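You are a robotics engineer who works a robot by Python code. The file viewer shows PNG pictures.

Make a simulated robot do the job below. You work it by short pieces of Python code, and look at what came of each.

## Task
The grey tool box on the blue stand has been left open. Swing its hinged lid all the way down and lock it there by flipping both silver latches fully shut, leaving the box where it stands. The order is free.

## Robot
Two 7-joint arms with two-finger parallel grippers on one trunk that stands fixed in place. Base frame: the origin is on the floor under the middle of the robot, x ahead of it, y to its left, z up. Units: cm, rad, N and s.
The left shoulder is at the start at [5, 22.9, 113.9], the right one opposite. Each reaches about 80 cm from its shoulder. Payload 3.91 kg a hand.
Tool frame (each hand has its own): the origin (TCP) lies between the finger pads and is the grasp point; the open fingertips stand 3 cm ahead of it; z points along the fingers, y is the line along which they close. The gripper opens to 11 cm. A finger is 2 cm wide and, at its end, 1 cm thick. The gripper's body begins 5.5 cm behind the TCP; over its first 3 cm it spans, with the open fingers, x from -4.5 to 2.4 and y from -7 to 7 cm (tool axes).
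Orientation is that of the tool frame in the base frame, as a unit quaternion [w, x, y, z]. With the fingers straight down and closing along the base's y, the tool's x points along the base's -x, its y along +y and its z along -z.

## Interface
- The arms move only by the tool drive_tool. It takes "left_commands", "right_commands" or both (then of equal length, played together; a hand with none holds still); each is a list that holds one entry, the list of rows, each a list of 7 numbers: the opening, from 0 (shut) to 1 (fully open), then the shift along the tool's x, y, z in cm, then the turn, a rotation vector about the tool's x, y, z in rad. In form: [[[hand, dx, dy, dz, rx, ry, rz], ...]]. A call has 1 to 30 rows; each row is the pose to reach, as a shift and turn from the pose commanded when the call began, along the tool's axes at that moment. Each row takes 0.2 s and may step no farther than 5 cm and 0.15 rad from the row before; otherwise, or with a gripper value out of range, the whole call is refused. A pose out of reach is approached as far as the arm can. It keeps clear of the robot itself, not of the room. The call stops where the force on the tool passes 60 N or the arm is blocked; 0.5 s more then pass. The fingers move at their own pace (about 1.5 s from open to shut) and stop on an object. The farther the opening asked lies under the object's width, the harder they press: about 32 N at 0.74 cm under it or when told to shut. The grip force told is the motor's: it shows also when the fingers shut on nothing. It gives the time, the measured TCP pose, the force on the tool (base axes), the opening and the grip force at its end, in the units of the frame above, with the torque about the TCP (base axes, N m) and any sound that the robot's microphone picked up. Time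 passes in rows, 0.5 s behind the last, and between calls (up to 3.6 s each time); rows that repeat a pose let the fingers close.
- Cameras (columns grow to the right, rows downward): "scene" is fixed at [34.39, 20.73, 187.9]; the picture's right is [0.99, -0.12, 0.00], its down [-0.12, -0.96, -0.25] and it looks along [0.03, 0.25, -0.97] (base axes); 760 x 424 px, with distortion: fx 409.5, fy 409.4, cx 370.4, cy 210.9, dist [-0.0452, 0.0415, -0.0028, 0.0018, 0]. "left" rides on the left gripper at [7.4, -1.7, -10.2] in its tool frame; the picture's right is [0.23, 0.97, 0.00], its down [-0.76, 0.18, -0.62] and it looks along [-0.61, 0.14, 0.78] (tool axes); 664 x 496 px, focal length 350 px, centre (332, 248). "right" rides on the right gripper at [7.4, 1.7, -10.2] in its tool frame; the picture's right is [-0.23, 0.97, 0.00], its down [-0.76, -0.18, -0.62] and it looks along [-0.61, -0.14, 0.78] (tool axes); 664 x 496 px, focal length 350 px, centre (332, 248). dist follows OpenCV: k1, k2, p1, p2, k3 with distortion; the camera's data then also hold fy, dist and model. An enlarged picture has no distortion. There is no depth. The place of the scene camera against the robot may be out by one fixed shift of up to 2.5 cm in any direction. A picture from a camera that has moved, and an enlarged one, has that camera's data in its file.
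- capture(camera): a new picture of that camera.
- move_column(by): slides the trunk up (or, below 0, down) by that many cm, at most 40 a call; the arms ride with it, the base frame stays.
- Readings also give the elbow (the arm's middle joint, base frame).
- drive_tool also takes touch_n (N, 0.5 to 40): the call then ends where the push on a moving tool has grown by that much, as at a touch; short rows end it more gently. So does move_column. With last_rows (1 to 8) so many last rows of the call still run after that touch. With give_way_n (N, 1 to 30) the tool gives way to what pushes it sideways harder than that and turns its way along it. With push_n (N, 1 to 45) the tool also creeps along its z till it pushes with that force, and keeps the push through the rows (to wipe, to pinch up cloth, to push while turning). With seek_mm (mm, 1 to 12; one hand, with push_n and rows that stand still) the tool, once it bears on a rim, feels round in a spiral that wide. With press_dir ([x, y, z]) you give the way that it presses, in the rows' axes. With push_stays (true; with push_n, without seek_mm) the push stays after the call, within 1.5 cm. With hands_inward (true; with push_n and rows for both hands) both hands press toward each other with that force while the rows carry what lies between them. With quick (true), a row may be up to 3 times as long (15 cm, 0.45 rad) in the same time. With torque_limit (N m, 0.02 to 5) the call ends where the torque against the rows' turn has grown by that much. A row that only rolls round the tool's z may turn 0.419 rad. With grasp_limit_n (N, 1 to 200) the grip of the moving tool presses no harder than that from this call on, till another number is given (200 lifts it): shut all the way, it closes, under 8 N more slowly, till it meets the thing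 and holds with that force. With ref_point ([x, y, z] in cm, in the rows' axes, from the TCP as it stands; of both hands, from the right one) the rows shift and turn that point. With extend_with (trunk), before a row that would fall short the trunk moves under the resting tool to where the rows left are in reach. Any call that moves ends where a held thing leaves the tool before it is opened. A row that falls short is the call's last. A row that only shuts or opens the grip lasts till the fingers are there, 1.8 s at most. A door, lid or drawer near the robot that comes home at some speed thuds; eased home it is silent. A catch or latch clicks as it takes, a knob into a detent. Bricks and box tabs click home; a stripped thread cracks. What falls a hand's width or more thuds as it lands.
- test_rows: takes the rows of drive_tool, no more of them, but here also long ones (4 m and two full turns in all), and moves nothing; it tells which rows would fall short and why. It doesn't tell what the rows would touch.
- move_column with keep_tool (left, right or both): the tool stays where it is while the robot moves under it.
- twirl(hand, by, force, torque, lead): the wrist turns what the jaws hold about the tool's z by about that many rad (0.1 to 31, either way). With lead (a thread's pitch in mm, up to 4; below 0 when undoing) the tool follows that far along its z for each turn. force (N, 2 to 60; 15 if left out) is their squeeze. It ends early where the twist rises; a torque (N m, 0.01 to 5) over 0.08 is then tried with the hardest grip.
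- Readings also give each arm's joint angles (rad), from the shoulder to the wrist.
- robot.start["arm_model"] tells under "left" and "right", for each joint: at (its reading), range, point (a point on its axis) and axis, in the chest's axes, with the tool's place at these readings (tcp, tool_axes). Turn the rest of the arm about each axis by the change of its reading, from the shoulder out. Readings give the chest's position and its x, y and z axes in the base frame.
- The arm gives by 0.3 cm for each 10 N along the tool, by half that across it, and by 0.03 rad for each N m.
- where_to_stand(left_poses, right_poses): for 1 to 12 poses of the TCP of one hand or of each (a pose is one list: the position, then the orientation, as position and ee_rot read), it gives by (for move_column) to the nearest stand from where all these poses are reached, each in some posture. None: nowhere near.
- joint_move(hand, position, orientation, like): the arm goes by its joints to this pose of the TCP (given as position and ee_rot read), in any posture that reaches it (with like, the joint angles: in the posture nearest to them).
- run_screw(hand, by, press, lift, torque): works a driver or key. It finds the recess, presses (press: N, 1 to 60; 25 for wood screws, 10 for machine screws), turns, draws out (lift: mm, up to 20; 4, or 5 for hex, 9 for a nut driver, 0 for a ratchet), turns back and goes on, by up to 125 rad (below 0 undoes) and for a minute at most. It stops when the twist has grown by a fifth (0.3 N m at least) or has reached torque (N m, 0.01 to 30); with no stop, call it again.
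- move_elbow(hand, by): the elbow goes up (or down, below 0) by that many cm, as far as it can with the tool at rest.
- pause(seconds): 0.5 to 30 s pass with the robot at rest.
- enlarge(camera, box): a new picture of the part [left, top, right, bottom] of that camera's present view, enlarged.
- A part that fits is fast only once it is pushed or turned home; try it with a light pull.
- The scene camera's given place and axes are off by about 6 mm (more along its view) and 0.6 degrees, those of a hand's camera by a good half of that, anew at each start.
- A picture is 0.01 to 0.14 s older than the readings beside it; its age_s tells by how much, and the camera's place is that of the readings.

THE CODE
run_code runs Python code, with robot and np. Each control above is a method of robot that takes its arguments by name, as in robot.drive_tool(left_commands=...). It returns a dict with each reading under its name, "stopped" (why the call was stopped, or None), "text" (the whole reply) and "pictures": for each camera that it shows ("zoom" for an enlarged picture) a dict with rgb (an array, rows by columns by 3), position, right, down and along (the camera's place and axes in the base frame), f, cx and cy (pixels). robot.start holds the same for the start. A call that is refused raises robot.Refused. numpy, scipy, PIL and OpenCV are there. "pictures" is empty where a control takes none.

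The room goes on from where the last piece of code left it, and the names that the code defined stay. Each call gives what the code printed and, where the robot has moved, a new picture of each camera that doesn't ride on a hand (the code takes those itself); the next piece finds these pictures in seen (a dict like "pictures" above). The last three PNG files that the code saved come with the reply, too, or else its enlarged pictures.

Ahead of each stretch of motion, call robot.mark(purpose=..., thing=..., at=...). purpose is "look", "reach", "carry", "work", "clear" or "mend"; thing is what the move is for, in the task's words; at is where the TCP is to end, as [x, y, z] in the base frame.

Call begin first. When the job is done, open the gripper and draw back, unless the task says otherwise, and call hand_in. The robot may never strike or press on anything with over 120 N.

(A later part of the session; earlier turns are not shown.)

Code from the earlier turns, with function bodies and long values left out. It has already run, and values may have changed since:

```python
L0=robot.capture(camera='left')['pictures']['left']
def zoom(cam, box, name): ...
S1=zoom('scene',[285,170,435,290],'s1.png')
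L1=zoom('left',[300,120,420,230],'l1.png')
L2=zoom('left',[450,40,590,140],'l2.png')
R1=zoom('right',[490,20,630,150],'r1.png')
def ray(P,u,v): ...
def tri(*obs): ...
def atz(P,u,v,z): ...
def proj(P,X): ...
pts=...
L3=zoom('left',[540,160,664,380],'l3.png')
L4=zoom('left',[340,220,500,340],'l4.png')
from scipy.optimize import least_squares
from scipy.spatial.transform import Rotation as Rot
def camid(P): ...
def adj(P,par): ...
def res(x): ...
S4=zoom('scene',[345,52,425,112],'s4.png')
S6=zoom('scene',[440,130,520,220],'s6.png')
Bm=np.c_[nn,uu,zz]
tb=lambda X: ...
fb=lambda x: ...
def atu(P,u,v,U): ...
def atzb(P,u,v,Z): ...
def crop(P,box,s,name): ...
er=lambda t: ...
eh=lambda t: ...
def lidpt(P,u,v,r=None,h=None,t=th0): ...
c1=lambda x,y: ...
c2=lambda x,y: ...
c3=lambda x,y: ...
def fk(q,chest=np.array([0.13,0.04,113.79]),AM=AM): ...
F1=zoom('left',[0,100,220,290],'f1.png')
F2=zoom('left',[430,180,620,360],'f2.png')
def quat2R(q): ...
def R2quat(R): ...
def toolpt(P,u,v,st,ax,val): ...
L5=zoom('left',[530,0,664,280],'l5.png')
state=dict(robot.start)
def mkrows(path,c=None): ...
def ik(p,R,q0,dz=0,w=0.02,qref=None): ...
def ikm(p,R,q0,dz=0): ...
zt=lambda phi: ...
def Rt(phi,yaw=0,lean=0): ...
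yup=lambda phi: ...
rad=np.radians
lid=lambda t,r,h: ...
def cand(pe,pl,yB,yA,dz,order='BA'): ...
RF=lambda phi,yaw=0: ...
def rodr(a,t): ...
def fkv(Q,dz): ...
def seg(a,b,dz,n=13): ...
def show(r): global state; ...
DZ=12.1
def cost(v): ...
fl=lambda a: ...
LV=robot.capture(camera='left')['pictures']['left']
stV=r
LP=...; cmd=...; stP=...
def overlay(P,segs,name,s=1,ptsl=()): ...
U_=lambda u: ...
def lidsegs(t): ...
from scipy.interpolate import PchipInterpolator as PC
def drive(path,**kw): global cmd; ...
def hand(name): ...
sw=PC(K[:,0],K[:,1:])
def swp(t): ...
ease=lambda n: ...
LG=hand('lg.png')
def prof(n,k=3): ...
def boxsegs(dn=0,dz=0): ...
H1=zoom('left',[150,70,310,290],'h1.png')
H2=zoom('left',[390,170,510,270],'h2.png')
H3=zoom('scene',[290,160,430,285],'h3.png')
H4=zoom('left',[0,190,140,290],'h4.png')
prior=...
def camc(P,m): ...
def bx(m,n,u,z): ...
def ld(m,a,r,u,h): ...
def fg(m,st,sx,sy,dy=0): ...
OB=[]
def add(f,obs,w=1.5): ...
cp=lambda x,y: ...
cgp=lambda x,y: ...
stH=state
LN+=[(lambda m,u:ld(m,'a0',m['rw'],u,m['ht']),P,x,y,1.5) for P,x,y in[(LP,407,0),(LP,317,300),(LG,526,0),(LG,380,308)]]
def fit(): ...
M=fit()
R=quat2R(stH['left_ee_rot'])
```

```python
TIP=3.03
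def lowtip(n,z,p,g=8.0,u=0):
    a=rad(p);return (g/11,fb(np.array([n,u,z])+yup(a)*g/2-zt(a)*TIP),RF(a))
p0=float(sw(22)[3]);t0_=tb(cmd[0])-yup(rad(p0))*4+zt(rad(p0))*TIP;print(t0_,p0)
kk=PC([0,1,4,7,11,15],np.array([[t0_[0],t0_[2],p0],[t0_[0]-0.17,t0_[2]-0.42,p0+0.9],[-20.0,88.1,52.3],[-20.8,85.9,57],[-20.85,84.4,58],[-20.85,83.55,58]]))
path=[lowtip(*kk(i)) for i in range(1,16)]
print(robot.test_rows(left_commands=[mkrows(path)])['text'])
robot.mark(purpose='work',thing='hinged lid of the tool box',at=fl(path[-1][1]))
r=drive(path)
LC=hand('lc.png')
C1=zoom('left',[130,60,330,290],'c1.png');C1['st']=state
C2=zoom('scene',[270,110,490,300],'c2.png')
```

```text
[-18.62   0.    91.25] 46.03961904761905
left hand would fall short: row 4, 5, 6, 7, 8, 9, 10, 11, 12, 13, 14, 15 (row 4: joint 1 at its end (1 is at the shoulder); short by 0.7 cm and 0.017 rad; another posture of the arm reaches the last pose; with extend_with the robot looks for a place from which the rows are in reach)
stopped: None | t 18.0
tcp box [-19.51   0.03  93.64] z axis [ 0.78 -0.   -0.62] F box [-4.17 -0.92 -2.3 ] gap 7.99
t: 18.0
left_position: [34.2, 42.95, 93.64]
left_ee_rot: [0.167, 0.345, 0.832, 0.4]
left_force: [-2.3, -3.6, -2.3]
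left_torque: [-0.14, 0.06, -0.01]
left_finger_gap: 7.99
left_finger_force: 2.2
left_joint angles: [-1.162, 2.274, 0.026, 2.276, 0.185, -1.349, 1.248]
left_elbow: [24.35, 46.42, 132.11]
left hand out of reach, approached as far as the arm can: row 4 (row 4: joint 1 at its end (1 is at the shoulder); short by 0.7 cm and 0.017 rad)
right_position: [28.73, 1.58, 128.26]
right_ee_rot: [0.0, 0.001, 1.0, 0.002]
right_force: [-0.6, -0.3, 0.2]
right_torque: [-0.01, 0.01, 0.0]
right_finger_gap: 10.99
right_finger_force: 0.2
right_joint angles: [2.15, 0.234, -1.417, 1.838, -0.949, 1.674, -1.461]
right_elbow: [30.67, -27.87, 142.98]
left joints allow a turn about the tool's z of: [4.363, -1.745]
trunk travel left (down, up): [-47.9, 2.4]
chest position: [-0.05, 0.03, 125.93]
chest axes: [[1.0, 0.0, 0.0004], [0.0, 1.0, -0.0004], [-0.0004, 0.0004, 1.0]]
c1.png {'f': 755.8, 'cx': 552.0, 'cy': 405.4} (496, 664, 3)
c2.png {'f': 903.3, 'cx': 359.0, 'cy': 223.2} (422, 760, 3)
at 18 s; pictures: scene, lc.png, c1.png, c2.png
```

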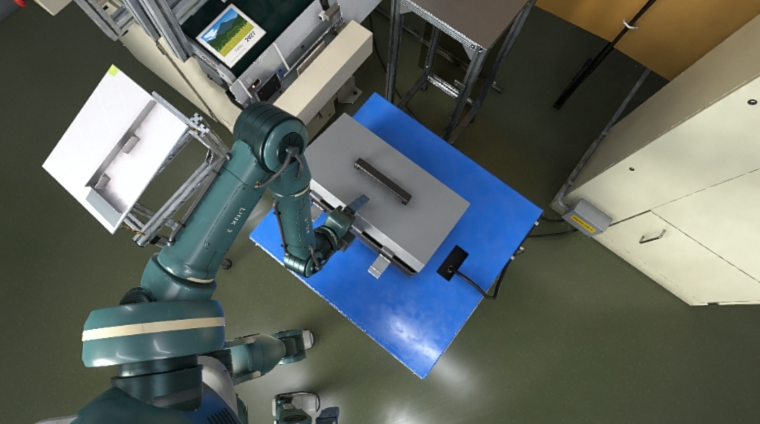

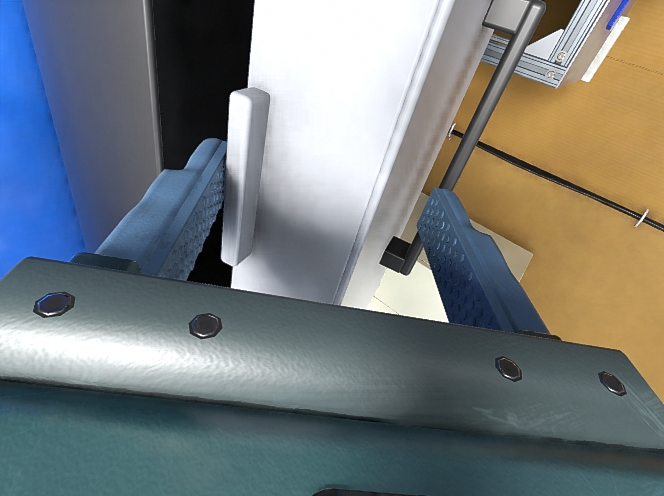

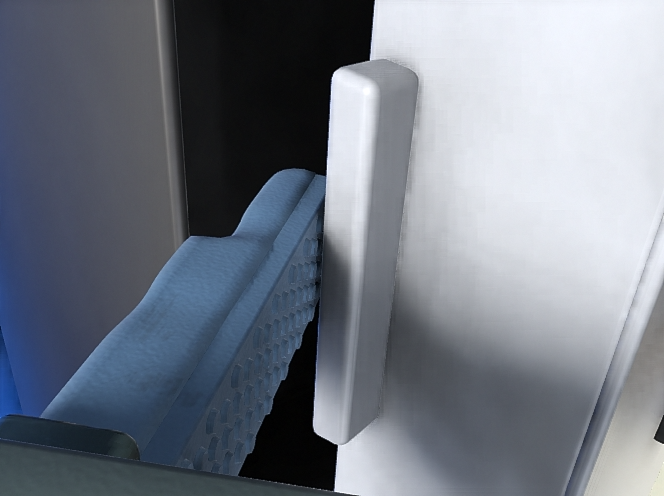

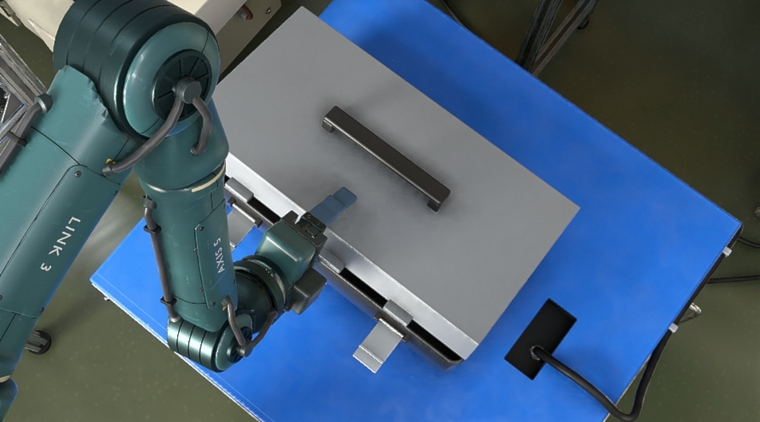

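```python
cmd=[np.array(state['left_position'],float),quat2R(state['left_ee_rot'])]
qn=np.array(state['left_joint angles'])
print('tip now',tb(cmd[0]+cmd[1]@[0,-4,TIP]))
def lowtip2(n,z,p,lean=0,u=0,g=8.0):
    R=RF(rad(p))@Rot.from_rotvec([0,rad(lean),0]).as_matrix()
    return (g/11,fb([n,u,z])-R@[0,-g/2,TIP],R)
for p in (35,40,45,51,57):
  for lean in (0,-8,-15,-22):
    for u in (0,2):
        pa=[lowtip2(-20.8,85.9,p,lean,u),lowtip2(-20.85,83.5,p,lean,u)]
        q=qn
        for g_,p_,R_ in pa: q,e,el=ikm(p_,R_,q,DZ)
        print(p,lean,u,q,round(e,2),robot.test_rows(left_commands=[mkrows(pa)])['text'][:130])
```

```text
tip now [-19.63   0.02  88.62]
35 0 0 [-1.15  2.28  0.    2.13  0.3  -0.92  1.18] 0.44 left hand would fall short: row 2 (row 2: joint 1 at its end (1 is at the shoulder); short by 0.4 cm and 0.0 rad; another posture 
35 0 2 [-1.14  2.13  0.02  2.14  0.25 -0.96  1.06] 0.01 every row is in reach
35 -8 0 [-1.12  2.05  0.01  2.13  0.08 -0.89  1.09] 0.01 every row is in reach
35 -8 2 [-0.11  1.55 -0.77  2.14  0.16 -0.9   0.5 ] 0.0 every row is in reach
35 -15 0 [-0.11  1.56 -0.79  2.12  0.06 -0.77  0.57] 0.0 every row is in reach
35 -15 2 [-0.09  1.62 -0.88  2.12 -0.02 -0.72  0.69] 0.0 every row is in reach
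35 -22 0 [-0.09  1.61 -0.89  2.09 -0.18 -0.61  0.81] 0.0 every row is in reach
35 -22 2 [-0.07  1.66 -0.97  2.08 -0.3  -0.57  0.95] 0.0 every row is in reach
40 0 0 [-1.15  2.25  0.    2.17  0.24 -1.01  1.2 ] 1.38 left hand would fall short: row 2 (row 2: joint 1 at its end (1 is at the shoulder); short by 1.7 cm and 0.0 rad; another posture 
40 0 2 [-1.15  2.13  0.    2.17  0.17 -1.04  1.12] 0.83 left hand would fall short: row 2 (row 2: joint 1 at its end (1 is at the shoulder); short by 1.1 cm and 0.0 rad; another posture 
40 -8 0 [-1.15  2.07  0.    2.17 -0.   -0.99  1.15] 0.6 left hand would fall short: row 2 (row 2: joint 1 at its end (1 is at the shoulder); short by 0.7 cm and 0.0 rad; another posture 
40 -8 2 [-0.11  1.52 -0.81  2.16  0.01 -0.99  0.57] 0.0 every row is in reach
40 -15 0 [-0.11  1.53 -0.83  2.14 -0.1  -0.86  0.65] 0.0 every row is in reach
40 -15 2 [-0.1   1.59 -0.91  2.14 -0.17 -0.82  0.76] 0.0 every row is in reach
40 -22 0 [-0.1   1.59 -0.92  2.11 -0.32 -0.71  0.87] 0.0 every row is in reach
40 -22 2 [-0.09  1.64 -0.99  2.1  -0.43 -0.69  1.  ] 0.0 every row is in reach
45 0 0 [-1.15  2.22  0.    2.2   0.18 -1.09  1.2 ] 2.41 left hand would fall short: row 1, 2 (row 1: joint 1 at its end (1 is at the shoulder); short by 2.5 cm and 0.105 rad; another pos
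45 0 2 [-1.15  2.08  0.    2.2   0.1  -1.13  1.11] 1.84 left hand would fall short: row 2 (row 2: joint 1 at its end (1 is at the shoulder); short by 2.5 cm and 0.0 rad; another posture 
45 -8 0 [-1.15  2.01  0.    2.2  -0.07 -1.06  1.12] 1.59 left hand would fall short: row 2 (row 2: joint 1 at its end (1 is at the shoulder); short by 2.2 cm and 0.0 rad; another posture 
45 -8 2 [-1.15  1.89  0.    2.19 -0.13 -1.07  1.04] 0.86 left hand would fall short: row 2 (row 2: joint 1 at its end (1 is at the shoulder); short by 1.2 cm and 0.0 rad; another posture 
45 -15 0 [-0.11  1.5  -0.87  2.16 -0.23 -0.96  0.7 ] 0.0 left hand would fall short: row 2 (row 2: joint 1 at its end (1 is at the shoulder); short by 1.1 cm and 0.0 rad; another posture 
45 -15 2 [-0.11  1.56 -0.94  2.16 -0.3  -0.93  0.8 ] 0.0 every row is in reach
45 -22 0 [-0.11  1.56 -0.95  2.12 -0.44 -0.82  0.9 ] 0.0 every row is in reach
45 -22 2 [-0.1   1.61 -1.02  2.12 -0.53 -0.81  1.02] 0.0 every row is in reach
51 0 0 [-1.15  2.16  0.    2.24  0.1  -1.18  1.18] 3.74 left hand would fall short: row 1, 2 (row 1: joint 1 at its end (1 is at the shoulder); short by 2.9 cm and 0.0 rad; another postu
51 0 2 [-1.15  2.    0.    2.24  0.01 -1.21  1.08] 3.12 left hand would fall short: row 1, 2 (row 1: joint 1 at its end (1 is at the shoulder); short by 3.4 cm and 0.0 rad; another postu
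51 -8 0 [-1.15  1.93  0.    2.22 -0.16 -1.14  1.07] 2.83 left hand would fall short: row 1, 2 (row 1: joint 1 at its end (1 is at the shoulder); short by 2.9 cm and 0.14 rad; another post
51 -8 2 [-1.15  1.8   0.    2.21 -0.24 -1.14  0.99] 2.05 left hand would fall short: row 1, 2 (row 1: joint 1 at its end (1 is at the shoulder); short by 3.6 cm and 0.122 rad; another pos
51 -15 0 [-1.15  1.77  0.    2.19 -0.37 -1.05  1.03] 1.96 left hand would fall short: row 1, 2 (row 1: joint 1 at its end (1 is at the shoulder); short by 2.9 cm and 0.227 rad; another pos
51 -15 2 [-0.12  1.51 -0.98  2.16 -0.44 -1.05  0.83] 0.0 every row is in reach
51 -22 0 [-0.12  1.51 -0.98  2.13 -0.56 -0.95  0.91] 0.0 every row is in reach
51 -22 2 [-0.11  1.56 -1.05  2.12 -0.63 -0.94  1.02] 0.0 every row is in reach
57 0 0 [-1.15  2.08  0.    2.26  0.01 -1.26  1.14] 5.12 left hand would fall short: row 1, 2 (row 1: joint 1 at its end (1 is at the shoulder); short by 3.2 cm and 0.105 rad; another pos
57 0 2 [-1.15  1.9   0.    2.26 -0.11 -1.27  1.02] 4.44 left hand would fall short: row 1, 2 (row 1: joint 1 at its end (1 is at the shoulder); short by 3.7 cm and 0.105 rad; another pos
57 -8 0 [-1.15  1.83  0.    2.24 -0.28 -1.19  1.  ] 4.1 left hand would fall short: row 1, 2 (row 1: joint 1 at its end (1 is at the shoulder); short by 3.2 cm and 0.175 rad; another pos
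57 -8 2 [-1.15  1.68 -0.    2.23 -0.37 -1.18  0.92] 3.25 left hand would fall short: row 1, 2 (row 1: joint 1 at its end (1 is at the shoulder); short by 3.9 cm and 0.175 rad; another pos
57 -15 0 [-1.15  1.67 -0.    2.2  -0.49 -1.09  0.96] 3.12 left hand would fall short: row 1, 2 (row 1: joint 1 at its end (1 is at the shoulder); short by 3.3 cm and 0.262 rad; another pos
57 -15 2 [-0.31  1.43 -0.81  2.15 -0.57 -1.15  0.81] 0.0 left hand would fall short: row 1, 2 (row 1: joint 1 at its end (1 is at the shoulder); short by 4.1 cm and 0.262 rad; another pos
57 -22 0 [-0.3   1.44 -0.82  2.11 -0.68 -1.04  0.88] 0.0 left hand would fall short: row 1, 2 (row 1: joint 1 at its end (1 is at the shoulder); short by 3.3 cm and 0.384 rad; another pos
57 -22 2 [-0.12  1.51 -1.08  2.11 -0.73 -1.06  1.  ] 0.0 left hand would fall short: row 1, 2 (row 1: joint 1 at its end (1 is at the shoulder); short by 4.3 cm and 0.384 rad; another pos
at 18 s; pictures: scene
```

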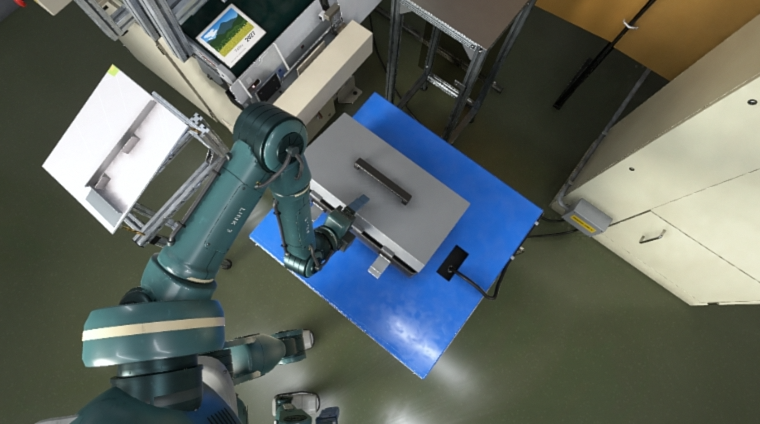

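```python
PIN=np.array([-21.03,0,81.73]);LL=5.28;LO=1.4
es=lambda b:np.array([-np.cos(b),0,np.sin(b)]);eo=lambda b:np.array([-np.sin(b),0,-np.cos(b)])
def corner(C,p=58,g=0.0):
    a=rad(p);return (g,fb(np.array(C,float)-yup(a)*1.0-zt(a)*TIP),RF(a))
def Cb(b,U,p=58,d=1.2):
    b=rad(b)
    if b<rad(90-p): return PIN+U_(U)+LL*es(b)+LO*eo(b)+d*zt(rad(p))
    return PIN+U_(U)+(LL-d)*es(b)+LO*eo(b)
for dzz in (4,5,6,7):
  for pe,ue in ((48,0),(51,0),(51,1.5)):
    for pl in (52,58):
        pa=[lowtip2(-20.8,85.9,pe,0,ue/2,8.8),lowtip2(-20.85,83.4,pe,0,ue,8.8),lowtip2(-26,84,pe,0,5,8.8)]
        for U in (11.3,-11.2):
            pa+=[corner([-27.6,U,82],pl),corner([-27.3,U,79.5],pl)]+[corner(Cb(b,U,pl),pl) for b in(-5,30,60,90)]+[corner([-25,U*0.9,85.8],pl)]
        pa=[(g,p+[0,0,dzz],R) for g,p,R in pa]
        print(dzz,pe,ue,pl,robot.test_rows(left_commands=[mkrows(pa)])['text'][:200])
```

```text
4 48 0 52 every row is in reach
4 48 0 58 every row is in reach
4 51 0 52 left hand would fall short: row 2, 3, 4, 5, 6, 7, 8 (row 2: joint 1 at its end (1 is at the shoulder); short by 1.1 cm and 0.0 rad; another posture of the arm reaches the last pose; with extend_with t
4 51 0 58 left hand would fall short: row 2, 3, 4, 5, 6, 7, 8, 9, 10, 11, 12, 13, 14, 15, 16, 17 (row 2: joint 1 at its end (1 is at the shoulder); short by 1.1 cm and 0.0 rad; another posture of the arm reache
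4 51 1.5 52 left hand would fall short: row 2, 3, 4, 5, 6, 7, 8 (row 2: joint 1 at its end (1 is at the shoulder); short by 0.7 cm and 0.0 rad; another posture of the arm reaches the last pose; with extend_with t
4 51 1.5 58 left hand would fall short: row 2, 3, 4, 5, 6, 7, 8, 9, 10, 11, 12, 13, 14, 15, 16, 17 (row 2: joint 1 at its end (1 is at the shoulder); short by 0.7 cm and 0.0 rad; another posture of the arm reache
5 48 0 52 every row is in reach
5 48 0 58 every row is in reach
5 51 0 52 left hand would fall short: row 3, 4 (row 3: joint 1 at its end (1 is at the shoulder); short by 7.1 cm and 0.0 rad; another posture of the arm reaches the last pose; with extend_with the robot looks 
5 51 0 58 left hand would fall short: row 3 (row 3: joint 1 at its end (1 is at the shoulder); short by 7.1 cm and 0.0 rad; another posture of the arm reaches the last pose; with extend_with the robot looks for
5 51 1.5 52 left hand would fall short: row 4 (row 4: joint 1 at its end (1 is at the shoulder); short by 9.3 cm and 0.017 rad; another posture of the arm reaches the last pose; with extend_with the robot looks f
5 51 1.5 58 every row is in reach
6 48 0 52 every row is in reach
6 48 0 58 every row is in reach
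6 51 0 52 every row is in reach
6 51 0 58 every row is in reach
6 51 1.5 52 every row is in reach
6 51 1.5 58 every row is in reach
7 48 0 52 left hand would fall short: row 3 (row 3: joint 4 at its end (1 is at the shoulder); short by 0.5 cm and 0.0 rad; another posture of the arm reaches the last pose; with extend_with the robot looks for
7 48 0 58 left hand would fall short: row 3 (row 3: joint 4 at its end (1 is at the shoulder); short by 0.5 cm and 0.0 rad; another posture of the arm reaches the last pose; with extend_with the robot looks for
7 51 0 52 left hand would fall short: row 3 (row 3: joint 4 at its end (1 is at the shoulder); short by 0.5 cm and 0.0 rad; another posture of the arm reaches the last pose; with extend_with the robot looks for
7 51 0 58 left hand would fall short: row 3 (row 3: joint 4 at its end (1 is at the shoulder); short by 0.5 cm and 0.0 rad; another posture of the arm reaches the last pose; with extend_with the robot looks for
7 51 1.5 52 left hand would fall short: row 3 (row 3: joint 4 at its end (1 is at the shoulder); short by 0.5 cm and 0.0 rad; another posture of the arm reaches the last pose; with extend_with the robot looks for
7 51 1.5 58 left hand would fall short: row 3 (row 3: joint 4 at its end (1 is at the shoulder); short by 0.5 cm and 0.0 rad; another posture of the arm reaches the last pose; with extend_with the robot looks for
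at 18 s; pictures: scene
```

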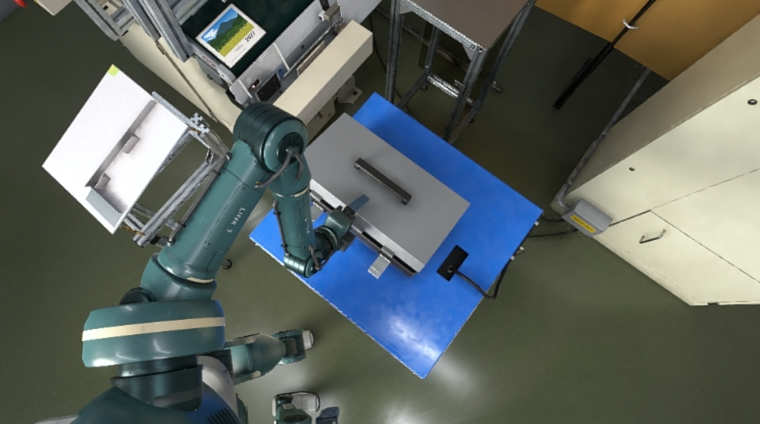

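```python
def okrows(path):
    t=robot.test_rows(left_commands=[mkrows(path)])['text'];print(t);return t.startswith('every row')
def show(r):
    global state
    state=r
    R=quat2R(r['left_ee_rot'])
    print('stopped:',r['stopped'],'| t',r['t'],'| tcp box',tb(r['left_position']),'z axis',Bm.T@R[:,2],'F box',Bm.T@np.array(r['left_force']))
    print('\n'.join(l for l in r['text'].split('\n') if not l.startswith(('right_','chest axes','t:','left_ee','left_pos'))))
endp=lowtip2(-20.85,83.3,49,0,0,9.2)
robot.mark(purpose='work',thing='hinged lid of the tool box',at=fl(endp[1]))
r=robot.move_column(by=-5.8,keep_tool='both');show(r)
cmd=[np.array(r['left_position'],float),quat2R(r['left_ee_rot'])]
t0_=tb(cmd[0]+cmd[1]@[0,-4,TIP]);zb=Bm.T@cmd[1][:,2];p0=np.degrees(np.arctan2(zb[0],-zb[2]));print(t0_,p0)
kk=PC([0,1,4,8,11],np.array([[t0_[0],t0_[2],p0,0,0,8],[t0_[0]-0.2,t0_[2]-0.45,p0-0.4,0,0,8.3],[-20.78,85.9,49.3,0,0,9.2],[-20.85,84.2,49,0,0,9.2],[-20.85,83.3,49,0,0,9.2]]))
path=[lowtip2(*kk(i)) for i in range(1,12)]
path=[(path[min(i+1,10)][0],p,R) for i,(g,p,R) in enumerate(path)]
if r['stopped'] is None and okrows(path):
    r=drive(path)
LC=hand('lc.png')
C1=zoom('left',[130,60,330,290],'c1.png');C1['st']=state
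C2=zoom('scene',[270,110,490,300],'c2.png')
print('tip',tb(np.array(state['left_position'])+quat2R(state['left_ee_rot'])@[0,-state['left_finger_gap']/2,TIP]))
```

```text
stopped: None | t 19.5 | tcp box [-19.47   0.07  93.63] z axis [ 0.78  0.   -0.63] F box [-1.41  1.84 -2.1 ]
left_force: [-2.3, 0.3, -2.1]
left_torque: [0.0, 0.05, 0.01]
left_finger_gap: 8.0
left_finger_force: 1.1
left_joint angles: [-0.843, 2.297, -0.134, 2.414, 0.272, -1.29, 1.176]
left_elbow: [21.57, 46.47, 132.18]
trunk travel left (down, up): [-42.1, 8.2]
chest position: [0.04, 0.04, 120.18]
[-19.62   0.09  88.61] 51.19475950078652
every row is in reach
stopped: None | t 22.2 | tcp box [-20.28  -0.03  88.78] z axis [ 0.76 -0.   -0.65] F box [ 0.35  0.64 -0.1 ]
left_force: [-0.2, 0.7, -0.1]
left_torque: [0.01, 0.02, 0.0]
left_finger_gap: 9.32
left_finger_force: 0.0
left_joint angles: [-1.08, 2.267, -0.01, 2.321, 0.213, -1.316, 1.222]
left_elbow: [23.53, 46.49, 127.65]
left joints allow a turn about the tool's z of: [4.538, -2.094]
trunk travel left (down, up): [-42.1, 8.2]
chest position: [-0.01, 0.01, 120.05]
c1.png {'f': 755.8, 'cx': 552.0, 'cy': 405.4} (496, 664, 3)
c2.png {'f': 903.3, 'cx': 359.0, 'cy': 223.2} (422, 760, 3)
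tip [-21.01  -0.05  83.27]
at 22 s; pictures: scene, lc.png, c1.png, c2.png
```

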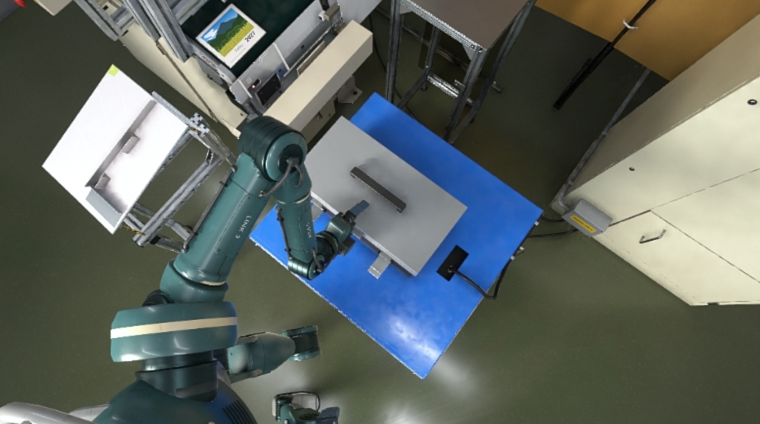

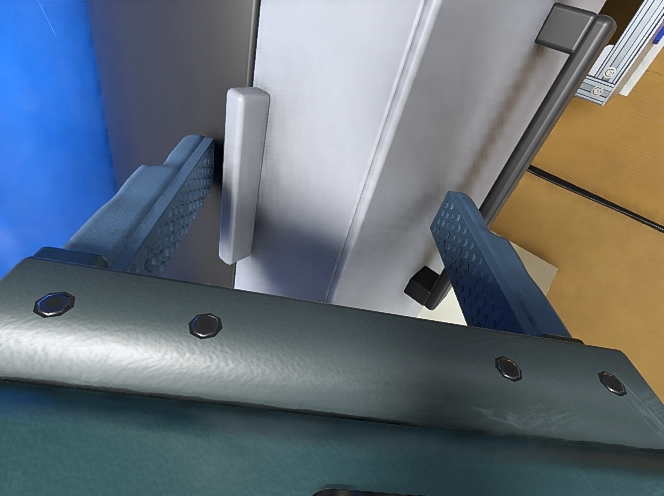

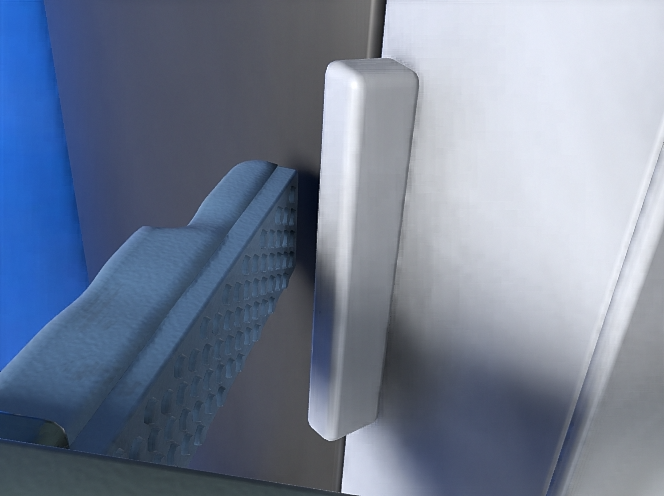

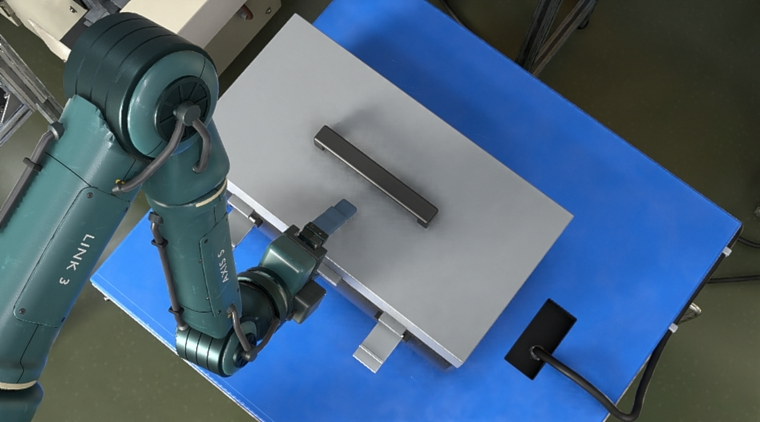

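```python
def mid(n,u,z,p,g=0.0):
    a=rad(p);return (g,fb(np.array([n,u,z])-zt(a)*TIP),RF(a))
M0=tb(cmd[0]+cmd[1]@[0,0,TIP]);print(M0)
kk=PC([0,1,4,7,10,12,13],np.array([[*M0,49],[M0[0]-1,0.4,M0[2]+0.1,49.2],[-24.3,4.2,86.7,50.5],[-27.7,8.3,84.2,53.5],[-28.5,10.9,80.5,57],[-28.1,11.3,78.9,58],[-27.7,11.3,78.6,58]]))
path=[mid(*kk(i),g=(9.3/11 if i<5 else 0)) for i in range(1,14)]
more=[corner(Cb(b,11.3)) for b in(-5,30,60,90)]+[corner([-25,10,85.8]),corner([-27,0,83.5]),corner([-27.6,-9,82]),corner([-27.3,-11.2,79.5])]+[corner(Cb(b,-11.2)) for b in(-5,30,60,90)]
if okrows(path+more):
    robot.mark(purpose='reach',thing='left silver latch',at=fl(corner(Cb(-5,11.3))[1]))
    r=drive(path)
    LB=hand('lb.png')
    B1=zoom('left',[250,80,510,300],'b1.png');B1['st']=state
```

```text
[-17.83  -0.    86.77]
left hand would fall short: row 3, 4, 5, 6, 7, 8, 9, 10, 11, 12 (row 3: joint 1 at its end (1 is at the shoulder); short by 0.6 cm and 0.0 rad; another posture of the arm reaches the last pose; with extend_with the robot looks for a place from which the rows are in reach)
at 22 s; pictures: scene
```

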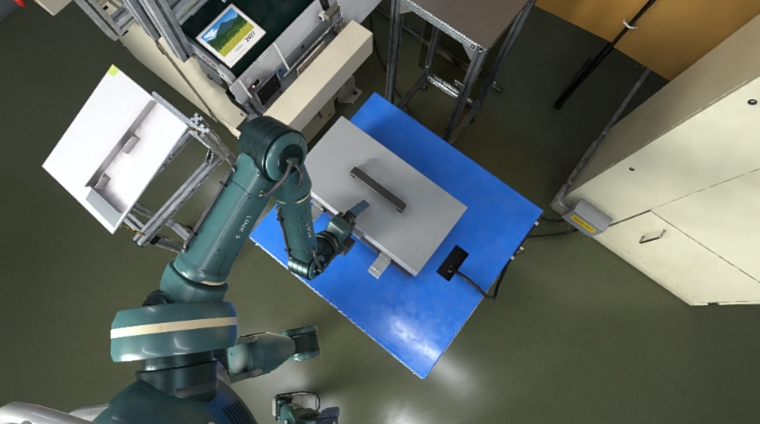

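```python
def mk(k4,k7,k10):
    kk=PC([0,1,4,7,10,12,13],np.array([[*M0,49],[M0[0]+(k4[0]-M0[0])*0.16,k4[1]*0.14,M0[2]+0.1,49],k4,k7,k10,[-28.1,11.3,78.9,58],[-27.7,11.3,78.6,58]]))
    return [mid(*kk(i),g=(9.3/11 if kk(i-1)[0]>-24 else 0)) for i in range(1,14)]
V={}
for k4 in ([-22,6,87,49],[-22,8,87,49],[-23.5,7.5,87,48],[-21,8,87,49]):
  for k7 in ([-27,10.5,85,50],[-26.5,11.3,85.5,52]):
    k10=[-28.5,11.3,80.8,56]
    pa=mk(k4,k7,k10);V[str(k4)+str(k7)]=pa
    print(k4,k7,robot.test_rows(left_commands=[mkrows(pa+more)])['text'][:190])
```

```text
[-22, 6, 87, 49] [-27, 10.5, 85, 50] every row is in reach
[-22, 6, 87, 49] [-26.5, 11.3, 85.5, 52] every row is in reach
[-22, 8, 87, 49] [-27, 10.5, 85, 50] every row is in reach
[-22, 8, 87, 49] [-26.5, 11.3, 85.5, 52] every row is in reach
[-23.5, 7.5, 87, 48] [-27, 10.5, 85, 50] every row is in reach
[-23.5, 7.5, 87, 48] [-26.5, 11.3, 85.5, 52] every row is in reach
[-21, 8, 87, 49] [-27, 10.5, 85, 50] every row is in reach
[-21, 8, 87, 49] [-26.5, 11.3, 85.5, 52] every row is in reach
at 22 s; pictures: scene
```

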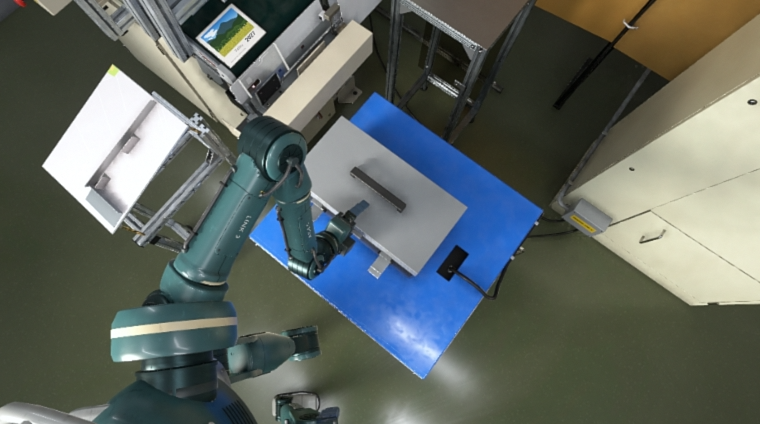

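```python
path=V['[-23.5, 7.5, 87, 48][-27, 10.5, 85, 50]']
print([round(p[0],2) for p in path])
if okrows(path):
    robot.mark(purpose='reach',thing='left silver latch',at=fl(corner(Cb(-5,11.3))[1]))
    r=drive(path)
    LB=hand('lb.png')
    B1=zoom('left',[260,70,520,290],'b1.png');B1['st']=state
```

```text
[0.85, 0.85, 0.85, 0.85, 0.85, 0, 0, 0, 0, 0, 0, 0, 0]
every row is in reach
stopped: None | t 25.3 | tcp box [-30.21  11.19  80.08] z axis [ 0.85 -0.   -0.53] F box [ 0.64 -0.35 -0.9 ]
left_force: [0.7, 0.2, -0.9]
left_torque: [-0.02, -0.03, -0.02]
left_finger_gap: 0.01
left_finger_force: 25.2
left_joint angles: [-0.749, 1.241, -0.639, 2.194, -0.712, -1.478, 0.784]
left_elbow: [-1.35, 51.83, 110.81]
left joints allow a turn about the tool's z of: [3.84, -3.491]
trunk travel left (down, up): [-42.1, 8.2]
chest position: [0.06, 0.02, 120.22]
b1.png {'f': 790.1, 'cx': 201.2, 'cy': 401.3} (496, 664, 3)
at 25 s; pictures: scene, lb.png, b1.png
```

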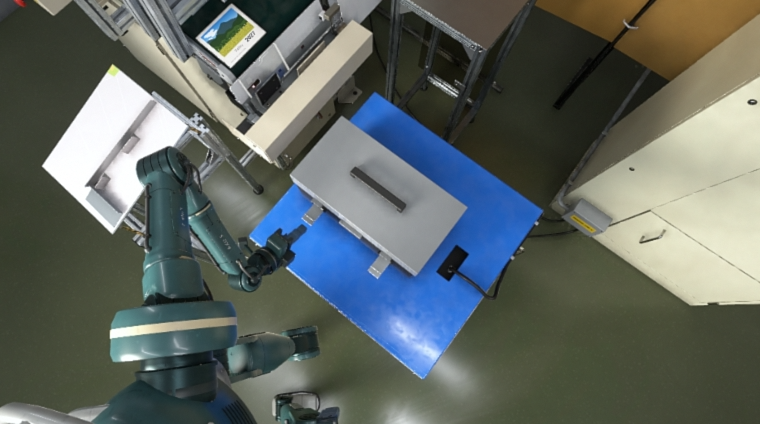

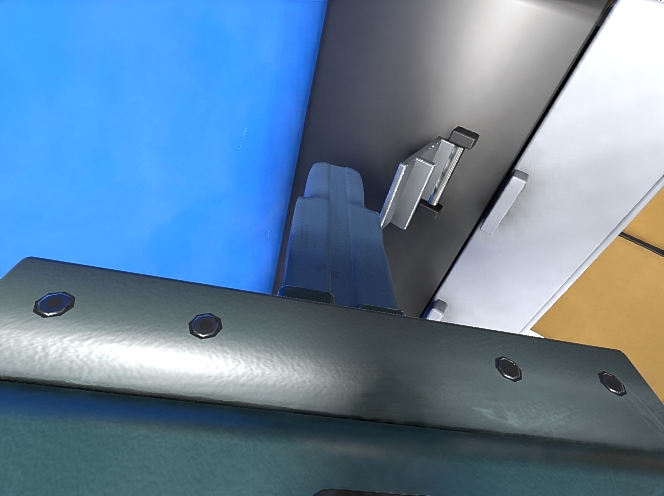

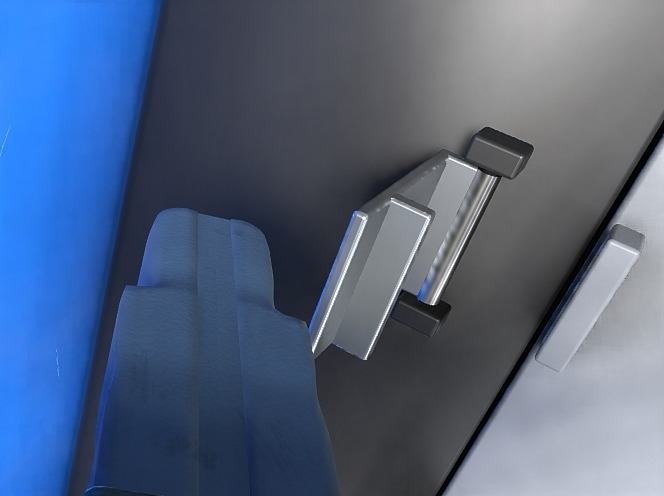

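```python
def atu2(P,u,v,U):
    o,d=ray(camc(P,M),u,v);o=tb(o);d=Bm.T@d;return o+d*(U-o[1])/d[1]
for nm,u,v,U in [('tip low',354,211,12.96),('tip up',368,213,12.96),('tip up far',315,359,9.63),('rib base',393,198,12.96),('rib top',434,214,12.96),('rib top far',366,361,9.63),('root low',443,149,12.96),('root up',450,157,12.96),('pin',490,173,12.96),('pin far',428,299,9.63),('keeper low',610,236,12.9),('keeper up',639,253,12.9),('keeper up far',559,373,9.7),('keeper wall',645,236,12.9)]:
    print(nm,atu2(B1,u,v,U))
Bc=camc(B1,M)
print([toolpt(Bc,u,v,state,0,1.0) for u,v in[(215,215),(250,222),(264,235),(272,270),(274,309),(307,323),(335,480),(160,212),(143,255),(124,287)]])
```

```text
tip low [-26.38  12.96  80.43]
tip up [-26.19  12.96  80.63]
tip up far [-26.02   9.63  80.7 ]
rib base [-24.98  12.96  80.69]
rib top [-24.85  12.96  81.5 ]
rib top far [-25.14   9.63  81.53]
root low [-20.74  12.96  80.43]
root up [-21.1   12.96  80.72]
pin [-21.02  12.96  81.67]
pin far [-21.09   9.63  81.66]
keeper low [-21.56  12.9   84.52]
keeper up [-21.83  12.9   85.16]
keeper up far [-21.71   9.7   85.13]
keeper wall [-20.57  12.9   85.17]
[array([ 1.  , -0.02,  3.35]), array([1.  , 0.64, 3.37]), array([1.  , 0.88, 2.96]), array([1.  , 0.92, 1.7 ]), array([1.  , 0.85, 0.44]), array([1.  , 1.36, 0.22]), array([ 1.  ,  1.3 , -3.24]), array([ 1.  , -1.03,  2.98]), array([ 1.  , -1.25,  1.29]), array([ 1.  , -1.48,  0.2 ])]
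at 25 s; pictures: none, as the robot has not moved
```

```python
PIN=np.array([-21.04,0,81.68]);LL=5.22;LO=1.27
UB=11.3
def arc(U,bs): return [corner(Cb(b,U)) for b in bs]
path=[corner([-26.5,UB,79.35]),corner([-25.6,UB,79.3])]+arc(UB,(-2,6,16,27,38,48,56))
fin=arc(UB,(62,68,73,78,82,86,89,92,94,96))
if okrows(path+fin):
    robot.mark(purpose='work',thing='left silver latch',at=fl(arc(UB,[92])[0][1]))
    r=drive(path)
    B2=zoom('left',[260,70,520,290],'b2.png');B2['st']=state
    if r['stopped'] is None and np.linalg.norm(r['left_force'])<5 and okrows(fin):
        r=drive(fin,touch_n=8)
        B3=zoom('left',[260,70,520,290],'b3.png');B3['st']=state
    print('C',tb(np.array(state['left_position'])+quat2R(state['left_ee_rot'])@[0,1,TIP]))
```

```text
every row is in reach
stopped: None | t 27.5 | tcp box [-27.3   11.34  84.96] z axis [ 0.85 -0.   -0.53] F box [-0.07 -0.07  0.  ]
left_force: [0.0, -0.1, 0.0]
left_torque: [0.01, 0.0, 0.03]
left_finger_gap: 0.01
left_finger_force: 25.1
left_joint angles: [-0.819, 1.518, -0.569, 2.33, -0.548, -1.536, 0.915]
left_elbow: [4.22, 53.66, 117.16]
left joints allow a turn about the tool's z of: [3.84, -2.094]
trunk travel left (down, up): [-42.1, 8.2]
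chest position: [0.05, 0.02, 120.22]
b2.png {'f': 790.1, 'cx': 201.2, 'cy': 401.3} (496, 664, 3)
every row is in reach
stopped: None | t 29.8 | tcp box [-25.13  11.32  86.54] z axis [ 0.85 -0.   -0.53] F box [-2.19  1.2   1.  ]
left_force: [-2.4, -0.7, 1.0]
left_torque: [0.01, -0.02, -0.04]
left_finger_gap: 0.01
left_finger_force: 25.3
left_joint angles: [-0.801, 1.665, -0.565, 2.346, -0.45, -1.513, 1.009]
left_elbow: [7.44, 53.77, 120.26]
left joints allow a turn about the tool's z of: [4.014, -1.92]
trunk travel left (down, up): [-42.1, 8.2]
chest position: [0.03, -0.01, 120.22]
heard: click
b3.png {'f': 790.1, 'cx': 201.2, 'cy': 401.3} (496, 664, 3)
C [-22.03  11.31  85.78]
at 30 s; pictures: scene, b2.png, b3.png
```

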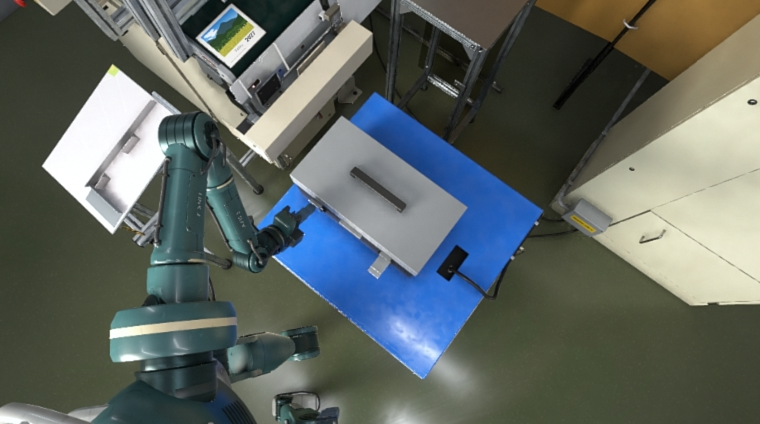

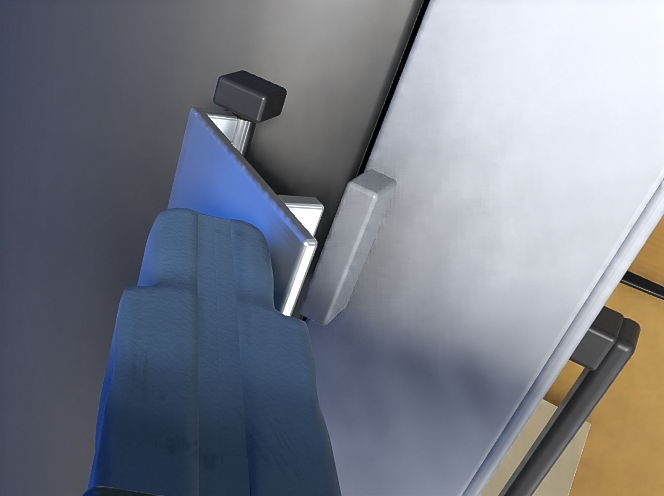

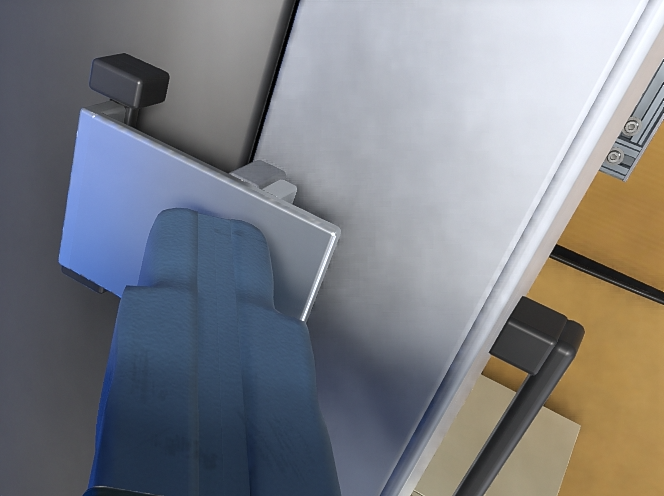

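```python
a=atu2(B3,81,108,12.96);b=atu2(B3,338,235,12.96);print(a,b,np.degrees(np.arctan2(b[2]-a[2],-(b[0]-a[0]))))
print('pin',atu2(B3,131,105,12.96),'hook',atu2(B3,297,186,12.96),'keeper',atu2(B3,285,170,12.9))
a=atu2(B2,191,108,12.96);b=atu2(B2,308,243,12.96);print(a,b,np.degrees(np.arctan2(b[2]-a[2],-(b[0]-a[0]))))
UA=-11.21
C0=Cb(96,UB)
kk=PC([0,1,3,7,11,13,14],np.array([C0,C0+[-0.8,-0.1,-0.05],[-24.8,7.8,85.0],[-27.2,-2,82.0],[-27.5,-10.2,79.7],[-26.5,UA,79.35],[-25.6,UA,79.3]]))
toA=[corner(kk(i)) for i in range(1,15)]
upA=arc(UA,(-2,6,16,27,38,48,56));finA=arc(UA,(62,68,73,78,82,86,89,92,94,96,97))
okrows(toA+upA+finA[::2])
B4=zoom('left',[340,115,440,190],'b4.png');B4['st']=state
```

```text
[-22.27  12.96  81.6 ] [-22.4   12.96  87.2 ] 88.67519605058615
pin [-21.1   12.96  81.93] hook [-21.24  12.96  85.83] keeper [-20.62  12.9   85.29]
[-21.86  12.96  80.78] [-25.26  12.96  85.25] 52.73758680392599
every row is in reach
b4.png {'f': 2317.7, 'cx': -51.6, 'cy': 879.6} (496, 664, 3)
at 30 s; pictures: scene, b4.png
```

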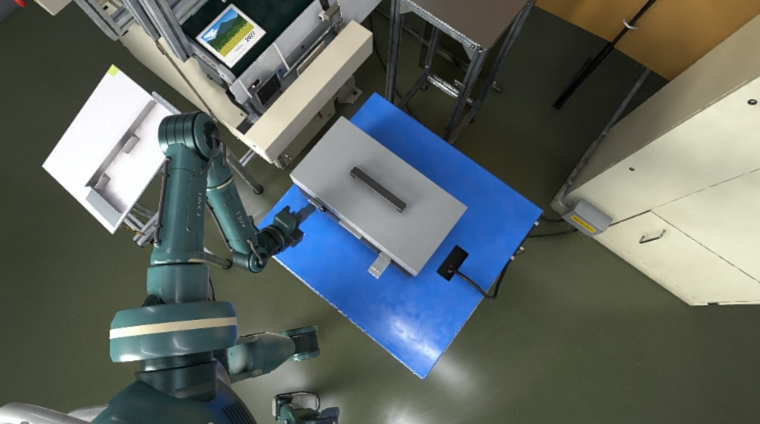

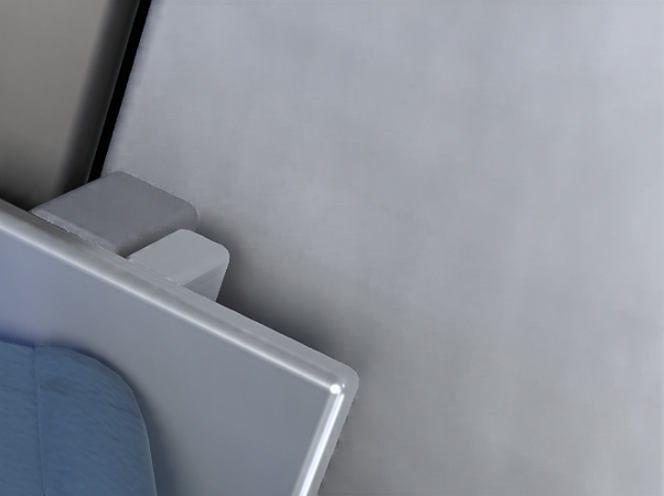

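```python
def ang(P,p,q,U):
    a=atu2(P,*p,U);b=atu2(P,*q,U);return a,b,round(np.degrees(np.arctan2(b[2]-a[2],-(b[0]-a[0]))),2)
def ridge(P,p,q,hw=5):
    g=P['rgb'].astype(float).min(2);xs=np.arange(p[0],q[0]);ys=[]
    for x in xs:
        y=int(round(p[1]+(q[1]-p[1])*(x-p[0])/(q[0]-p[0])));c=g[y-hw:y+hw+1,x];w=np.exp((c-c.max())/4);ys.append((w*np.arange(y-hw,y+hw+1)).sum()/w.sum())
    k=np.polyfit(xs,ys,1);return (xs[0],np.polyval(k,xs[0])),(xs[-1],np.polyval(k,xs[-1]))
print(ang(B3,*ridge(B3,(105,121),(325,231)),12.9))
print(ang(B4,*ridge(B4,(5,220),(315,378),9),12.9))
print(ang(B4,(0,196),(340,363),12.96))
print('hook tip',atu2(B4,188,228,12.96),atu2(B4,232,250,12.96),'keeper',atu2(B4,120,169,12.9),atu2(B4,200,208,12.9),atu2(B4,30,210,12.9))
```

```text
(array([-22.27,  12.9 ,  82.19]), array([-22.32,  12.9 ,  86.91]), np.float64(89.48))
(array([-22.3,  12.9,  84.8]), array([-22.32,  12.9 ,  86.95]), np.float64(89.51))
(array([-22.04,  12.96,  84.59]), array([-22.1 ,  12.96,  87.  ]), np.float64(88.6))
hook tip [-21.23  12.96  85.52] [-21.25  12.96  85.85] keeper [-20.66  12.9   84.74] [-20.69  12.9   85.36] [-21.89  12.9   84.74]
at 30 s; pictures: none, as the robot has not moved
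```

```python
if okrows(toA):
    robot.mark(purpose='reach',thing='right silver latch',at=fl(toA[-1][1]))
    r=drive(toA)
    LA=hand('la.png')
    A1=zoom('left',[260,70,520,290],'a1.png');A1['st']=state
    A1s=zoom('scene',[280,170,430,290],'a1s.png')
```

```text
every row is in reach
stopped: None | t 33.0 | tcp box [-28.67 -11.28  80.06] z axis [ 0.85 -0.   -0.53] F box [ 0.21  0.35 -0.1 ]
left_force: [-0.1, 0.4, -0.1]
left_torque: [-0.01, 0.02, 0.04]
left_finger_gap: 0.01
left_finger_force: 25.8
left_joint angles: [-0.098, 0.588, -0.747, 2.011, -0.665, -1.592, 0.08]
left_elbow: [3.85, 39.16, 93.76]
left joints allow a turn about the tool's z of: [4.363, -2.793]
trunk travel left (down, up): [-42.1, 8.2]
chest position: [0.06, 0.02, 120.22]
a1.png {'f': 790.1, 'cx': 201.2, 'cy': 401.3} (496, 664, 3)
a1s.png {'f': 1431.9, 'cx': 434.4, 'cy': 143.0} (422, 760, 3)
at 33 s; pictures: scene, la.png, a1.png, a1s.png
```

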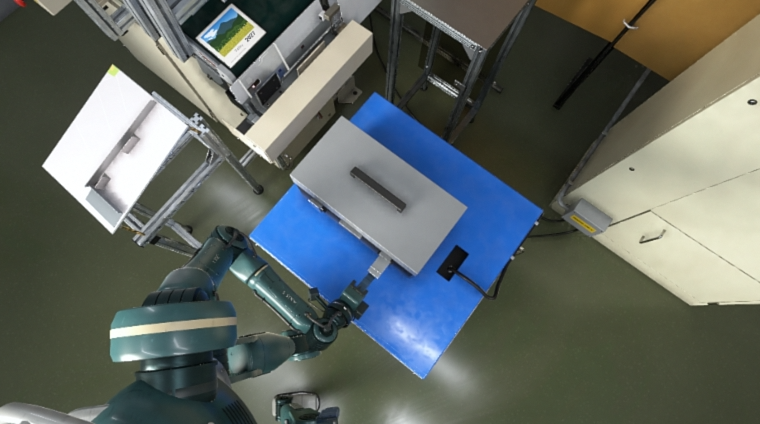

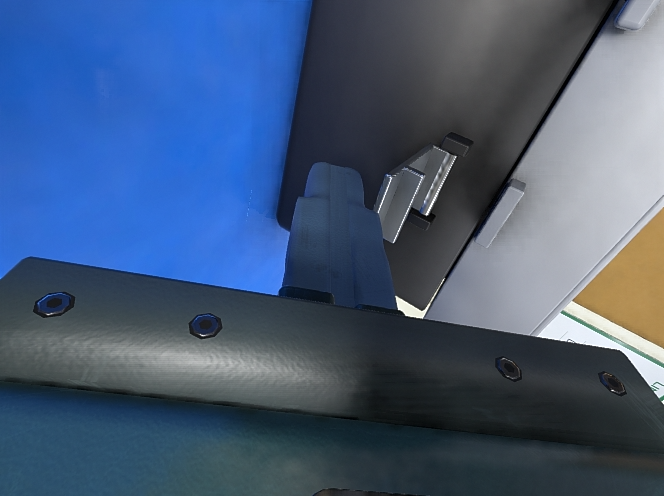

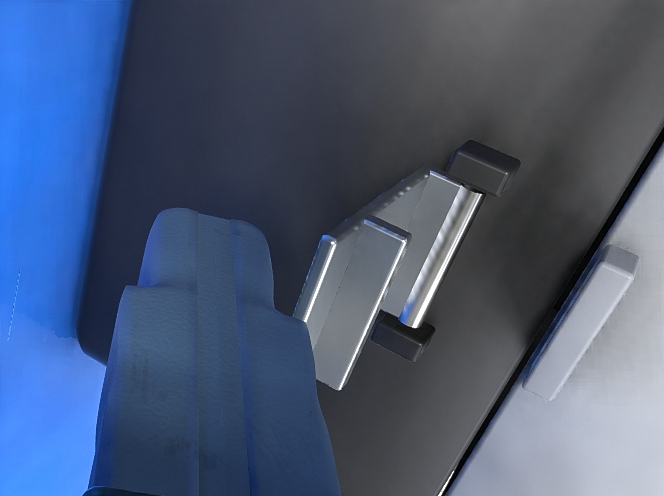

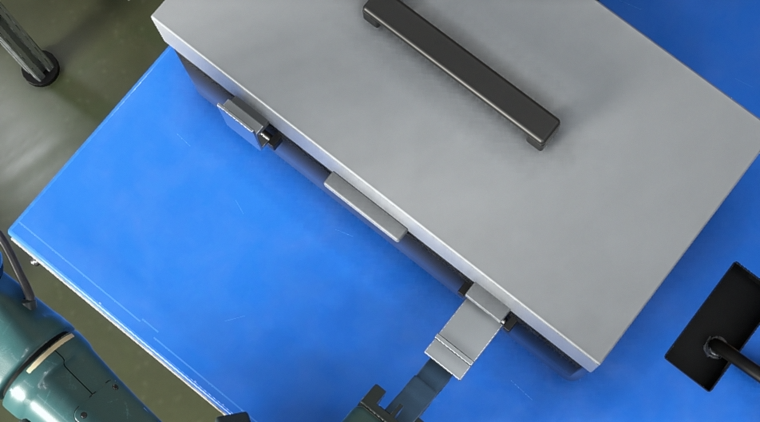

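```python
pa_=atu2(A1,476,190,-9.55);pb_=atu2(A1,409,321,-12.88);print(pa_,pb_,atu2(A1,321,234,-9.55))
dn=(pa_[0]+pb_[0])/2-PIN[0];print(dn)
if abs(dn)<0.5:
    PIN=PIN+[dn,0,0]
    upA=arc(UA,(-2,6,16,27,38,48,56));finA=arc(UA,(62,68,73,78,82,86,89,92,95,97))
    if okrows(upA+finA):
        robot.mark(purpose='work',thing='right silver latch',at=fl(finA[-1][1]))
        r=drive(upA)
        if r['stopped'] is None and np.linalg.norm(r['left_force'])<5 and okrows(finA):
            r=drive(finA,touch_n=8)
        A3=zoom('left',[260,70,520,290],'a3.png');A3['st']=state
        A4=zoom('left',[340,115,440,190],'a4.png');A4['st']=state
        print('C',tb(np.array(state['left_position'])+quat2R(state['left_ee_rot'])@[0,1,TIP]))
```

```text
[-21.02  -9.55  81.76] [-21.15 -12.88  81.69] [-26.34  -9.55  80.45]
-0.042877702549748875
every row is in reach
stopped: None | t 34.7 | tcp box [-27.6  -11.19  85.05] z axis [ 0.85 -0.   -0.53] F box [-0.28  0.71  0.5 ]
left_force: [-0.7, 0.3, 0.5]
left_torque: [-0.01, 0.03, 0.0]
left_finger_gap: 0.01
left_finger_force: 24.9
left_joint angles: [-0.072, 0.628, -0.686, 2.155, -0.597, -1.674, -0.037]
left_elbow: [4.61, 40.2, 94.24]
left joints allow a turn about the tool's z of: [4.189, -2.618]
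trunk travel left (down, up): [-42.1, 8.2]
chest position: [0.06, 0.02, 120.22]
every row is in reach
stopped: None | t 37.0 | tcp box [-25.21 -11.12  86.57] z axis [ 0.85 -0.   -0.53] F box [-3.61  1.2   0.9 ]
left_force: [-3.4, -1.7, 0.9]
left_torque: [-0.04, 0.03, 0.02]
left_finger_gap: 0.01
left_finger_force: 24.9
left_joint angles: [-0.04, 0.661, -0.627, 2.168, -0.522, -1.662, -0.077]
left_elbow: [5.72, 41.0, 94.92]
left joints allow a turn about the tool's z of: [4.189, -2.618]
trunk travel left (down, up): [-42.1, 8.2]
chest position: [0.04, 0.01, 120.22]
heard: click
a3.png {'f': 790.1, 'cx': 201.2, 'cy': 401.3} (496, 664, 3)
a4.png {'f': 2317.7, 'cx': -51.6, 'cy': 879.6} (496, 664, 3)
C [-22.11 -11.12  85.81]
at 37 s; pictures: scene, a3.png, a4.png
```

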